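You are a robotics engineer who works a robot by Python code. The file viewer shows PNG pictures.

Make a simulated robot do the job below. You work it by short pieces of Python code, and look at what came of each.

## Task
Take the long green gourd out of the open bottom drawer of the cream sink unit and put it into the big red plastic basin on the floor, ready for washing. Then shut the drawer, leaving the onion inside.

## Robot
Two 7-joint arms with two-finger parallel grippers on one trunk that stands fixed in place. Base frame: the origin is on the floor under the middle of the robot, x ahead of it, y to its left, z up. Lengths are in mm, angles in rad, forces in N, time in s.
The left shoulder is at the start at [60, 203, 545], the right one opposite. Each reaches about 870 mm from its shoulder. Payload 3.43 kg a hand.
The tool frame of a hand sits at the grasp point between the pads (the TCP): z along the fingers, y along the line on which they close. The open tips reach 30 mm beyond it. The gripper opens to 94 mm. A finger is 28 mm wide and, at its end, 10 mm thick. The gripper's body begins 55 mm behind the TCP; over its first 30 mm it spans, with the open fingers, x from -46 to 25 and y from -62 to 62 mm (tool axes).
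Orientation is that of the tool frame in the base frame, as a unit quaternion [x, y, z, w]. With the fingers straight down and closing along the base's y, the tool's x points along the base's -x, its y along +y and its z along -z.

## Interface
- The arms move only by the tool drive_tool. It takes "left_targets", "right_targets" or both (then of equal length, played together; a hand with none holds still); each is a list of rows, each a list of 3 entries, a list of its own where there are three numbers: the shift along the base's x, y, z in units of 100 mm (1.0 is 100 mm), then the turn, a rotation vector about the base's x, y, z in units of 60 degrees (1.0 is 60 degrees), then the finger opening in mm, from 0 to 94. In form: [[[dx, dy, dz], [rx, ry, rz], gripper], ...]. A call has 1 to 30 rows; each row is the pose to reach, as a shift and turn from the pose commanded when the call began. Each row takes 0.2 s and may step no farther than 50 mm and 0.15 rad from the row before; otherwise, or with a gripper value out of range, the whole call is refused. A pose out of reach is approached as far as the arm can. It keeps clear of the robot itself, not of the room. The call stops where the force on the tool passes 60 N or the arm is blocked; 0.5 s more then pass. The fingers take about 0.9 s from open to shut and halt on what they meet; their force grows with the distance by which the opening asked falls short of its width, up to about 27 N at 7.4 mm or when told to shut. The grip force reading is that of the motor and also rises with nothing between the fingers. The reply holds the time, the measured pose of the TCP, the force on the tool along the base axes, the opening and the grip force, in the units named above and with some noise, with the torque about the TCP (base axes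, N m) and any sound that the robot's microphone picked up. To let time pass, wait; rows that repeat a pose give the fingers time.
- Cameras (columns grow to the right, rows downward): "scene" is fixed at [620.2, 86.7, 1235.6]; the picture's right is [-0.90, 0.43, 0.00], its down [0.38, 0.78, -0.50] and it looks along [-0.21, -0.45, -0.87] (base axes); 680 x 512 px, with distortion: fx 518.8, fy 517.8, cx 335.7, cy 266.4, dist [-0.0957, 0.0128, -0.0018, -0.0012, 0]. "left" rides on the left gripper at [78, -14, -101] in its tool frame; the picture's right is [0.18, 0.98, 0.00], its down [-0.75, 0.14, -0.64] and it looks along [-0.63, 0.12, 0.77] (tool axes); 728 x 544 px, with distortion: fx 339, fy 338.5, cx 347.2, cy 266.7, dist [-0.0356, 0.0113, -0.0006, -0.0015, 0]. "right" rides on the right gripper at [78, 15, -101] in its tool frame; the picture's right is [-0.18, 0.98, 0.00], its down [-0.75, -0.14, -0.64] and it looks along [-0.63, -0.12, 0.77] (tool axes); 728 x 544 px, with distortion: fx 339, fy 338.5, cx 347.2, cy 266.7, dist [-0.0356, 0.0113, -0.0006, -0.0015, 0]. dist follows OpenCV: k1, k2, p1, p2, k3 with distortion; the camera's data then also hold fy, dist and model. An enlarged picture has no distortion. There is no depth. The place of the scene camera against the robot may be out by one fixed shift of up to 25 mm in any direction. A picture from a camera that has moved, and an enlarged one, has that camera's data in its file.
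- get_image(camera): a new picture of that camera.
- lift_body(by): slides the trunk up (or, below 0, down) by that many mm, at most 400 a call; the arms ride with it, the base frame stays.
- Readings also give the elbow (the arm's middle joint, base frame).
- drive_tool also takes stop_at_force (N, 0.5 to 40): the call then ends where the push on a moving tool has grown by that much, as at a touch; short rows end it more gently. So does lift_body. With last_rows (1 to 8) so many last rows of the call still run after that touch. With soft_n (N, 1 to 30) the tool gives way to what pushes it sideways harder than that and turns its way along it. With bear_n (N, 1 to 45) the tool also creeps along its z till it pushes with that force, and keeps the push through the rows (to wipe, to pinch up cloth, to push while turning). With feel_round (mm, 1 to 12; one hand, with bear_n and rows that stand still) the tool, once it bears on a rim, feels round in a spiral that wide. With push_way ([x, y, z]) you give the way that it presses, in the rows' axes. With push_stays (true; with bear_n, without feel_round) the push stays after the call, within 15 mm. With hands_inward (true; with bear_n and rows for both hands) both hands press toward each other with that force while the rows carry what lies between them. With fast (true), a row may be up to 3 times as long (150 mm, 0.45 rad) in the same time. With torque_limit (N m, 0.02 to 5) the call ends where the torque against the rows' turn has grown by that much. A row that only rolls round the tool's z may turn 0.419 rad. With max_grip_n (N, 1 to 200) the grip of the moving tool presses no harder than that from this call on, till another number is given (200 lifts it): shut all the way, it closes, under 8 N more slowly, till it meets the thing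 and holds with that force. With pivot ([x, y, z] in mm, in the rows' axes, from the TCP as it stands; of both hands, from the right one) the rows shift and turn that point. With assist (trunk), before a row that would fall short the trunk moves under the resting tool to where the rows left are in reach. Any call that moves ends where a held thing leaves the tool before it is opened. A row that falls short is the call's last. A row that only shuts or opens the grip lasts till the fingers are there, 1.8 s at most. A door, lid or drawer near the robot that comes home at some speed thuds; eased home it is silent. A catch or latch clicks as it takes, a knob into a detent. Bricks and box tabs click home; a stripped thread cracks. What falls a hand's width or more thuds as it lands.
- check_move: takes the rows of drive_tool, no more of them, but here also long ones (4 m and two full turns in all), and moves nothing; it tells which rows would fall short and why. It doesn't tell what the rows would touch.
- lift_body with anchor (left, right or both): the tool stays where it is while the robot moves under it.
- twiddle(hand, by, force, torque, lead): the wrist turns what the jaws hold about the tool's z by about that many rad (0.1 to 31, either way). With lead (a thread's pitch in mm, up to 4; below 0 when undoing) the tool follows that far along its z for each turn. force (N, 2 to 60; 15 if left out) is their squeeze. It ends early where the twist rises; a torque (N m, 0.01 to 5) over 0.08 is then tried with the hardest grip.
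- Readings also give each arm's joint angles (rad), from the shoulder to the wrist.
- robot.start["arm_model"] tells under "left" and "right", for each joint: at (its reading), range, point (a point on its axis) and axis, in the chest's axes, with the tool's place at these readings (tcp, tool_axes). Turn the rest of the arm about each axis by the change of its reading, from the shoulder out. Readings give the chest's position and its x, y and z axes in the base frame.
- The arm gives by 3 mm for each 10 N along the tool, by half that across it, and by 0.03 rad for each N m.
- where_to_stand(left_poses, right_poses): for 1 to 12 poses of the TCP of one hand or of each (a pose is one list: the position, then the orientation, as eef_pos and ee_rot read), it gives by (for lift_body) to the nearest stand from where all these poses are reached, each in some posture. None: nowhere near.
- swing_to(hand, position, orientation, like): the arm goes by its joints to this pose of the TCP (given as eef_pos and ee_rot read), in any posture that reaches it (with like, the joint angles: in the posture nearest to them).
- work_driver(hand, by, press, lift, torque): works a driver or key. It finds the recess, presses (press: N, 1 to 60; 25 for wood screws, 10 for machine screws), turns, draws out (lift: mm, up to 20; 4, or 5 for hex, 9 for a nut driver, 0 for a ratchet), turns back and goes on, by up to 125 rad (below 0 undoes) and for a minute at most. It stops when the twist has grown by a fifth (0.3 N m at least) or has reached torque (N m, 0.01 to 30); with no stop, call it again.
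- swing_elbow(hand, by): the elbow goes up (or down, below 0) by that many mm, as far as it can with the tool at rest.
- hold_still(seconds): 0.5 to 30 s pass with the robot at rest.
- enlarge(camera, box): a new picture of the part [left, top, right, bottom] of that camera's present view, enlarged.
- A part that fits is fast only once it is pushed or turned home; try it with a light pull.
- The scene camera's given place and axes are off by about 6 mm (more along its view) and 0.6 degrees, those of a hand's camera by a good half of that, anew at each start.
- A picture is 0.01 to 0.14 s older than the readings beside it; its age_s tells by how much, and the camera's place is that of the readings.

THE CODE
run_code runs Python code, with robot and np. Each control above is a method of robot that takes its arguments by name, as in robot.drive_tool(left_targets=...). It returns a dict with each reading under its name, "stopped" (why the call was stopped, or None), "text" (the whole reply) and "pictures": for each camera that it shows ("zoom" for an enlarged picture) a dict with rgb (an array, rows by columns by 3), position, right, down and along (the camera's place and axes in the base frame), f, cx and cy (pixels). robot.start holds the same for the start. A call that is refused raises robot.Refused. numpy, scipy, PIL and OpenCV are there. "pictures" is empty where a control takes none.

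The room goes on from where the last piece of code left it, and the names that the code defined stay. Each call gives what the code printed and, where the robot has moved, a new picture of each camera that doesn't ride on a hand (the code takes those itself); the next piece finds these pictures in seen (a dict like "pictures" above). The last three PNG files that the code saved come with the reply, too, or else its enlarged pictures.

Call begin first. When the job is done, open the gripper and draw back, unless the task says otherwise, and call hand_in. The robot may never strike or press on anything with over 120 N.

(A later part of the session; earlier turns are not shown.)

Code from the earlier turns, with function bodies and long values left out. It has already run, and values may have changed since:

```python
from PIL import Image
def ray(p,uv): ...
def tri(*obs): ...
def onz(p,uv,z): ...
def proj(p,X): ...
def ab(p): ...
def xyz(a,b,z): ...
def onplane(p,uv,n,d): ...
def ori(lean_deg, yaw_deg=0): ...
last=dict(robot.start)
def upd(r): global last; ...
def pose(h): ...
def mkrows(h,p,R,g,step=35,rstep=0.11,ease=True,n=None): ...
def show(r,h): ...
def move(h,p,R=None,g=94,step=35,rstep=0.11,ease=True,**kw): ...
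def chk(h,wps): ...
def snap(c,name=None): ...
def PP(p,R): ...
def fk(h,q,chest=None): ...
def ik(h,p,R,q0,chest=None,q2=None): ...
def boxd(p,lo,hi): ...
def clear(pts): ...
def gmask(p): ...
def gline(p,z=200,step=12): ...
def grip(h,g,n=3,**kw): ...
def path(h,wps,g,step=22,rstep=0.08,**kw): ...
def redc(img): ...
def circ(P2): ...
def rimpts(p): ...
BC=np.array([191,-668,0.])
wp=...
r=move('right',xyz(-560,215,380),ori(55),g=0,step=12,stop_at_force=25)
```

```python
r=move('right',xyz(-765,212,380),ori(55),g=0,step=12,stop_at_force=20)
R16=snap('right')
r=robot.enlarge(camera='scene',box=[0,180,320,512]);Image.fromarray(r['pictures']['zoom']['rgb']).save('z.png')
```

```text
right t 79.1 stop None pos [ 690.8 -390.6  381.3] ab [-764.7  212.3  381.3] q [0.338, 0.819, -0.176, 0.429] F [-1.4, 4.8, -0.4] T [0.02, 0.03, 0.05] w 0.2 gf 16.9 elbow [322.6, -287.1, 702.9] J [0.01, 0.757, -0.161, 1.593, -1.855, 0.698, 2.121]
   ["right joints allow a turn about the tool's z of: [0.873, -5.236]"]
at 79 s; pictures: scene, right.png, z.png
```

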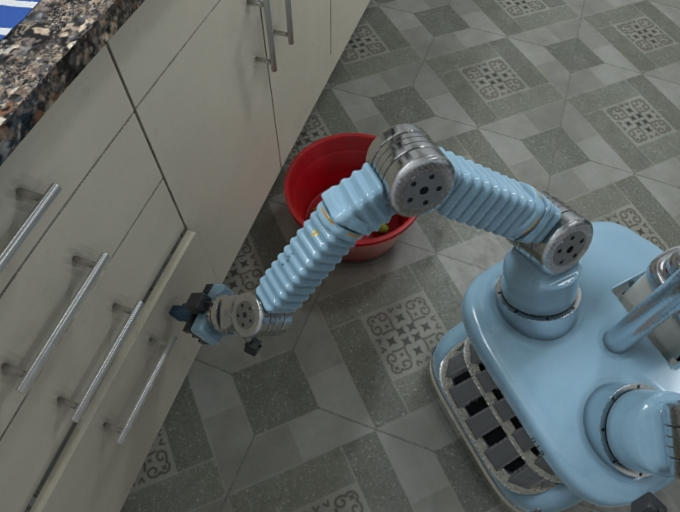

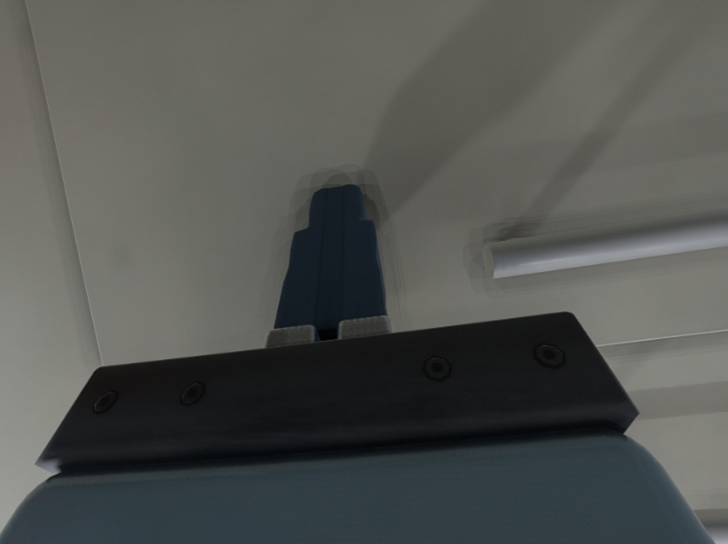

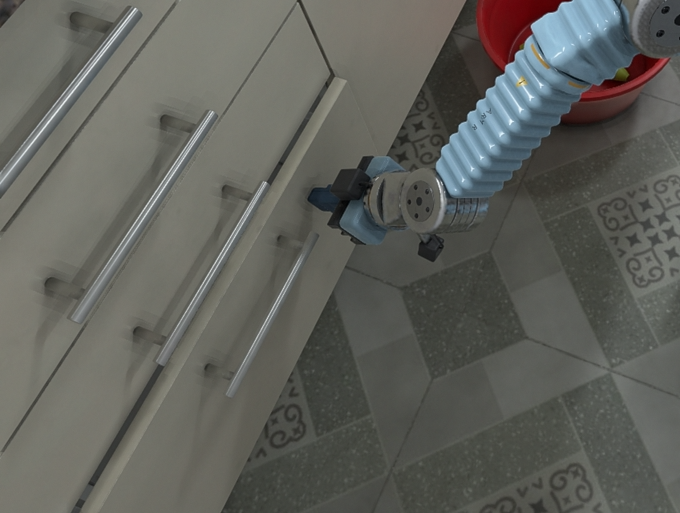

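```python
r=move('right',xyz(-812,212,381),ori(55),g=0,step=2,ease=False,stop_at_force=14)
r=upd(robot.hold_still(seconds=0.6)); show(r,'right')
R17=snap('right')
r=robot.enlarge(camera='scene',box=[0,180,320,512]);Image.fromarray(r['pictures']['zoom']['rgb']).save('z.png')
```

```text
right t 82.4 stop stopped in row 14 (right hand): the force on the tool changed by as much as was asked; the commanded pose now lies on the row's line, as far along as the tool got pos [ 704.9 -406.6  380.3] ab [-785.9  210.9  380.3] q [0.341, 0.818, -0.177, 0.429] F [-1.2, 1.2, 0.8] T [0.02, 0.0, -0.01] w 0.2 gf 17.2 elbow [326.5, -294.7, 693.4] J [0.037, 0.791, -0.164, 1.511, -1.817, 0.668, 2.059]
   ["right joints allow a turn about the tool's z of: [1.047, -5.061]", 'heard: click', "stopped in row 14 (right hand): the force on the tool changed by as much as was asked; the commanded pose now lies on the row's line, as far along as the tool got"]
right t 83.0 stop None pos [ 704.9 -406.6  380.3] ab [-785.9  210.9  380.3] q [0.341, 0.818, -0.177, 0.429] F [-3.2, 0.9, 0.3] T [0.0, 0.03, -0.02] w 0.2 gf 16.8 elbow [326.5, -294.7, 693.4] J [0.037, 0.791, -0.166, 1.511, -1.819, 0.668, 2.061]
at 83 s; pictures: scene, right.png, z.png
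```

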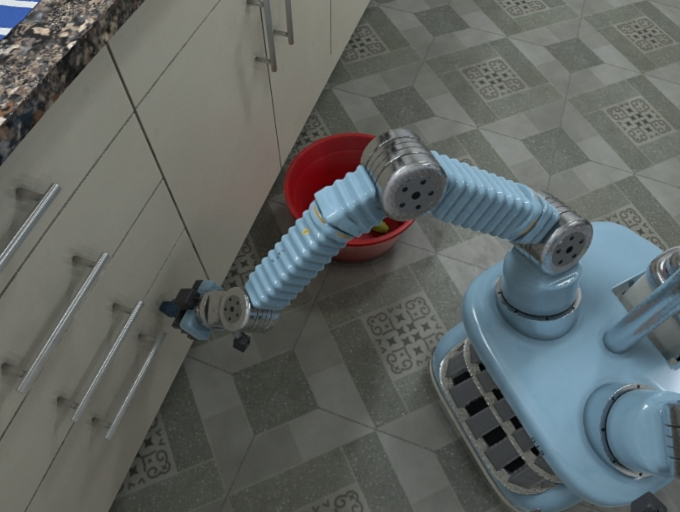

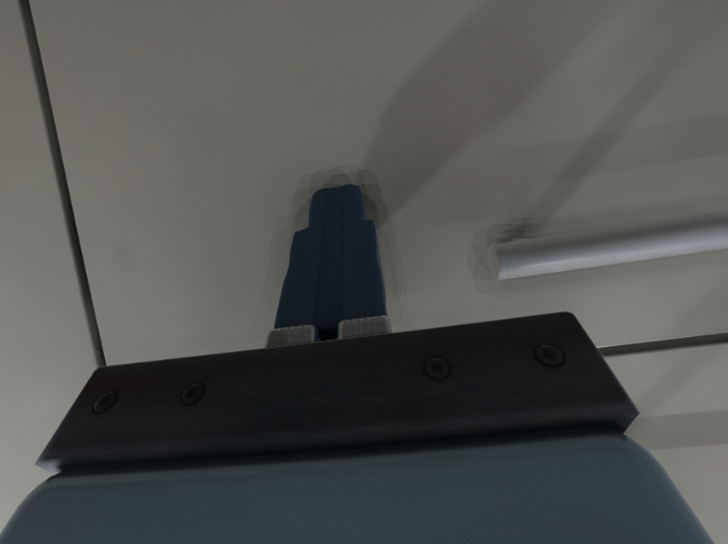

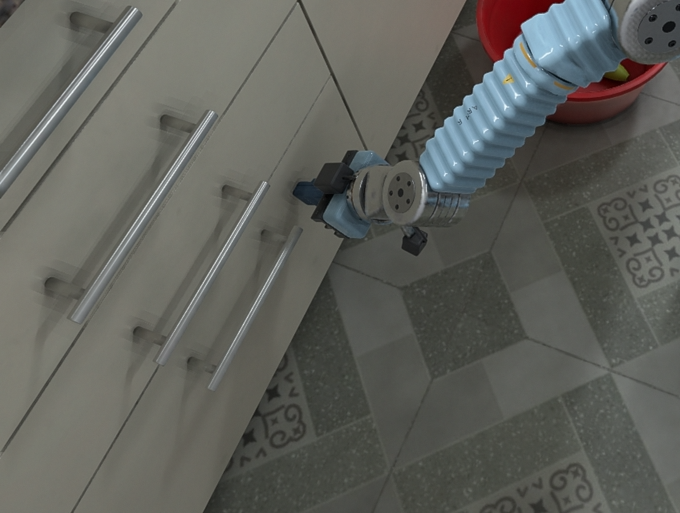

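```python
r=move('right',xyz(-680,212,400),ori(55),g=0,step=20)
r=move('right',xyz(-560,200,500),ori(40),g=94,step=25)
r=upd(robot.hold_still(seconds=3)); show(r,'right')
R18=snap('right')
r=robot.enlarge(camera='scene',box=[60,170,260,370]);Image.fromarray(r['pictures']['zoom']['rgb']).save('z.png')
r=robot.enlarge(camera='scene',box=[265,120,445,270]);Image.fromarray(r['pictures']['zoom']['rgb']).save('z2.png')
```

```text
right t 85.0 stop None pos [ 629.8 -330.4  401.5] ab [-679.   211.7  401.5] q [0.34, 0.82, -0.177, 0.426] F [-0.5, 0.3, -0.1] T [-0.03, 0.02, 0.0] w 0.2 gf 17.5 elbow [288.5, -272.7, 745.7] J [-0.105, 0.621, -0.133, 1.874, -1.878, 0.838, 2.255]
   ["right joints allow a turn about the tool's z of: [0.698, -5.411]"]
right t 87.2 stop None pos [ 538.3 -253.3  499.2] ab [-559.7  201.5  499.2] q [0.359, 0.868, -0.13, 0.317] F [-0.1, 0.2, 0.0] T [-0.03, 0.01, -0.03] w 93.7 gf 0.1 elbow [187.4, -286.0, 803.0] J [-0.223, 0.283, 0.024, 1.998, -1.269, 0.96, 1.782]
   ["right joints allow a turn about the tool's z of: [1.222, -4.712]"]
right t 90.2 stop None pos [ 538.6 -253.7  499. ] ab [-560.2  201.5  499. ] q [0.36, 0.868, -0.13, 0.315] F [0.3, 0.7, 0.6] T [-0.02, 0.04, 0.01] w 93.7 gf 0.0 elbow [189.0, -282.0, 804.9] J [-0.223, 0.283, 0.023, 1.998, -1.269, 0.96, 1.782]
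at 90 s; pictures: scene, right.png, z.png, z2.png
```

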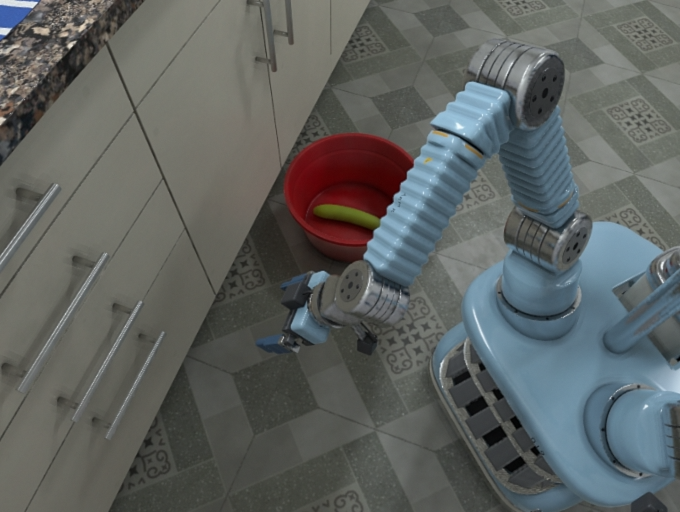

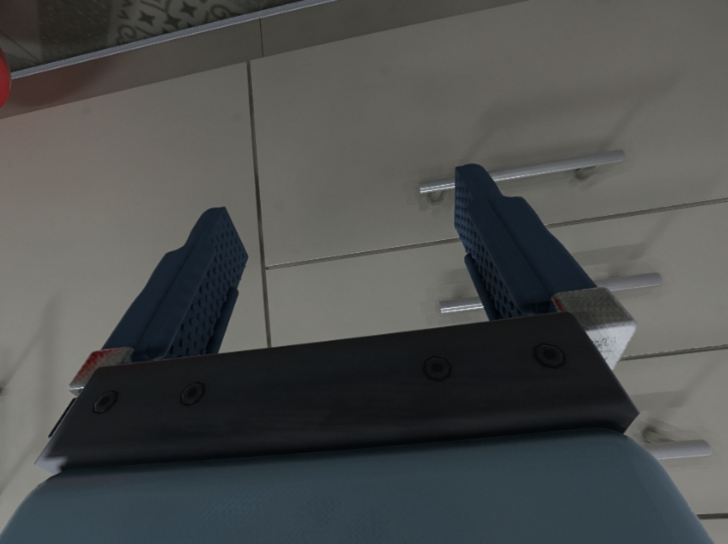

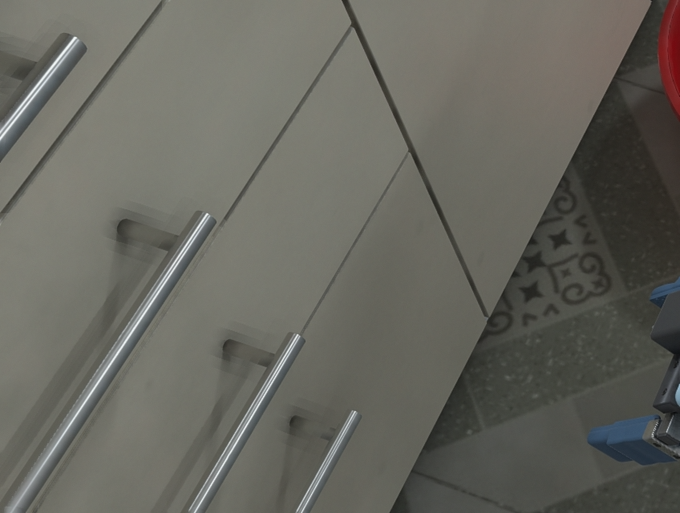

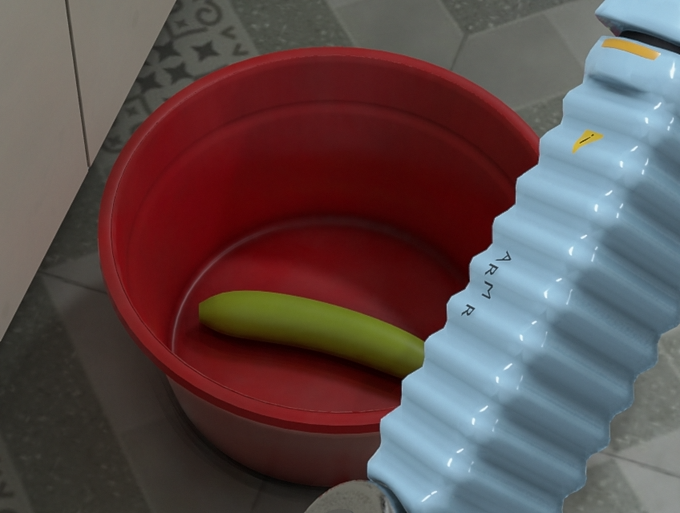

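Request:
hand_in()

```text
Handed in.
```

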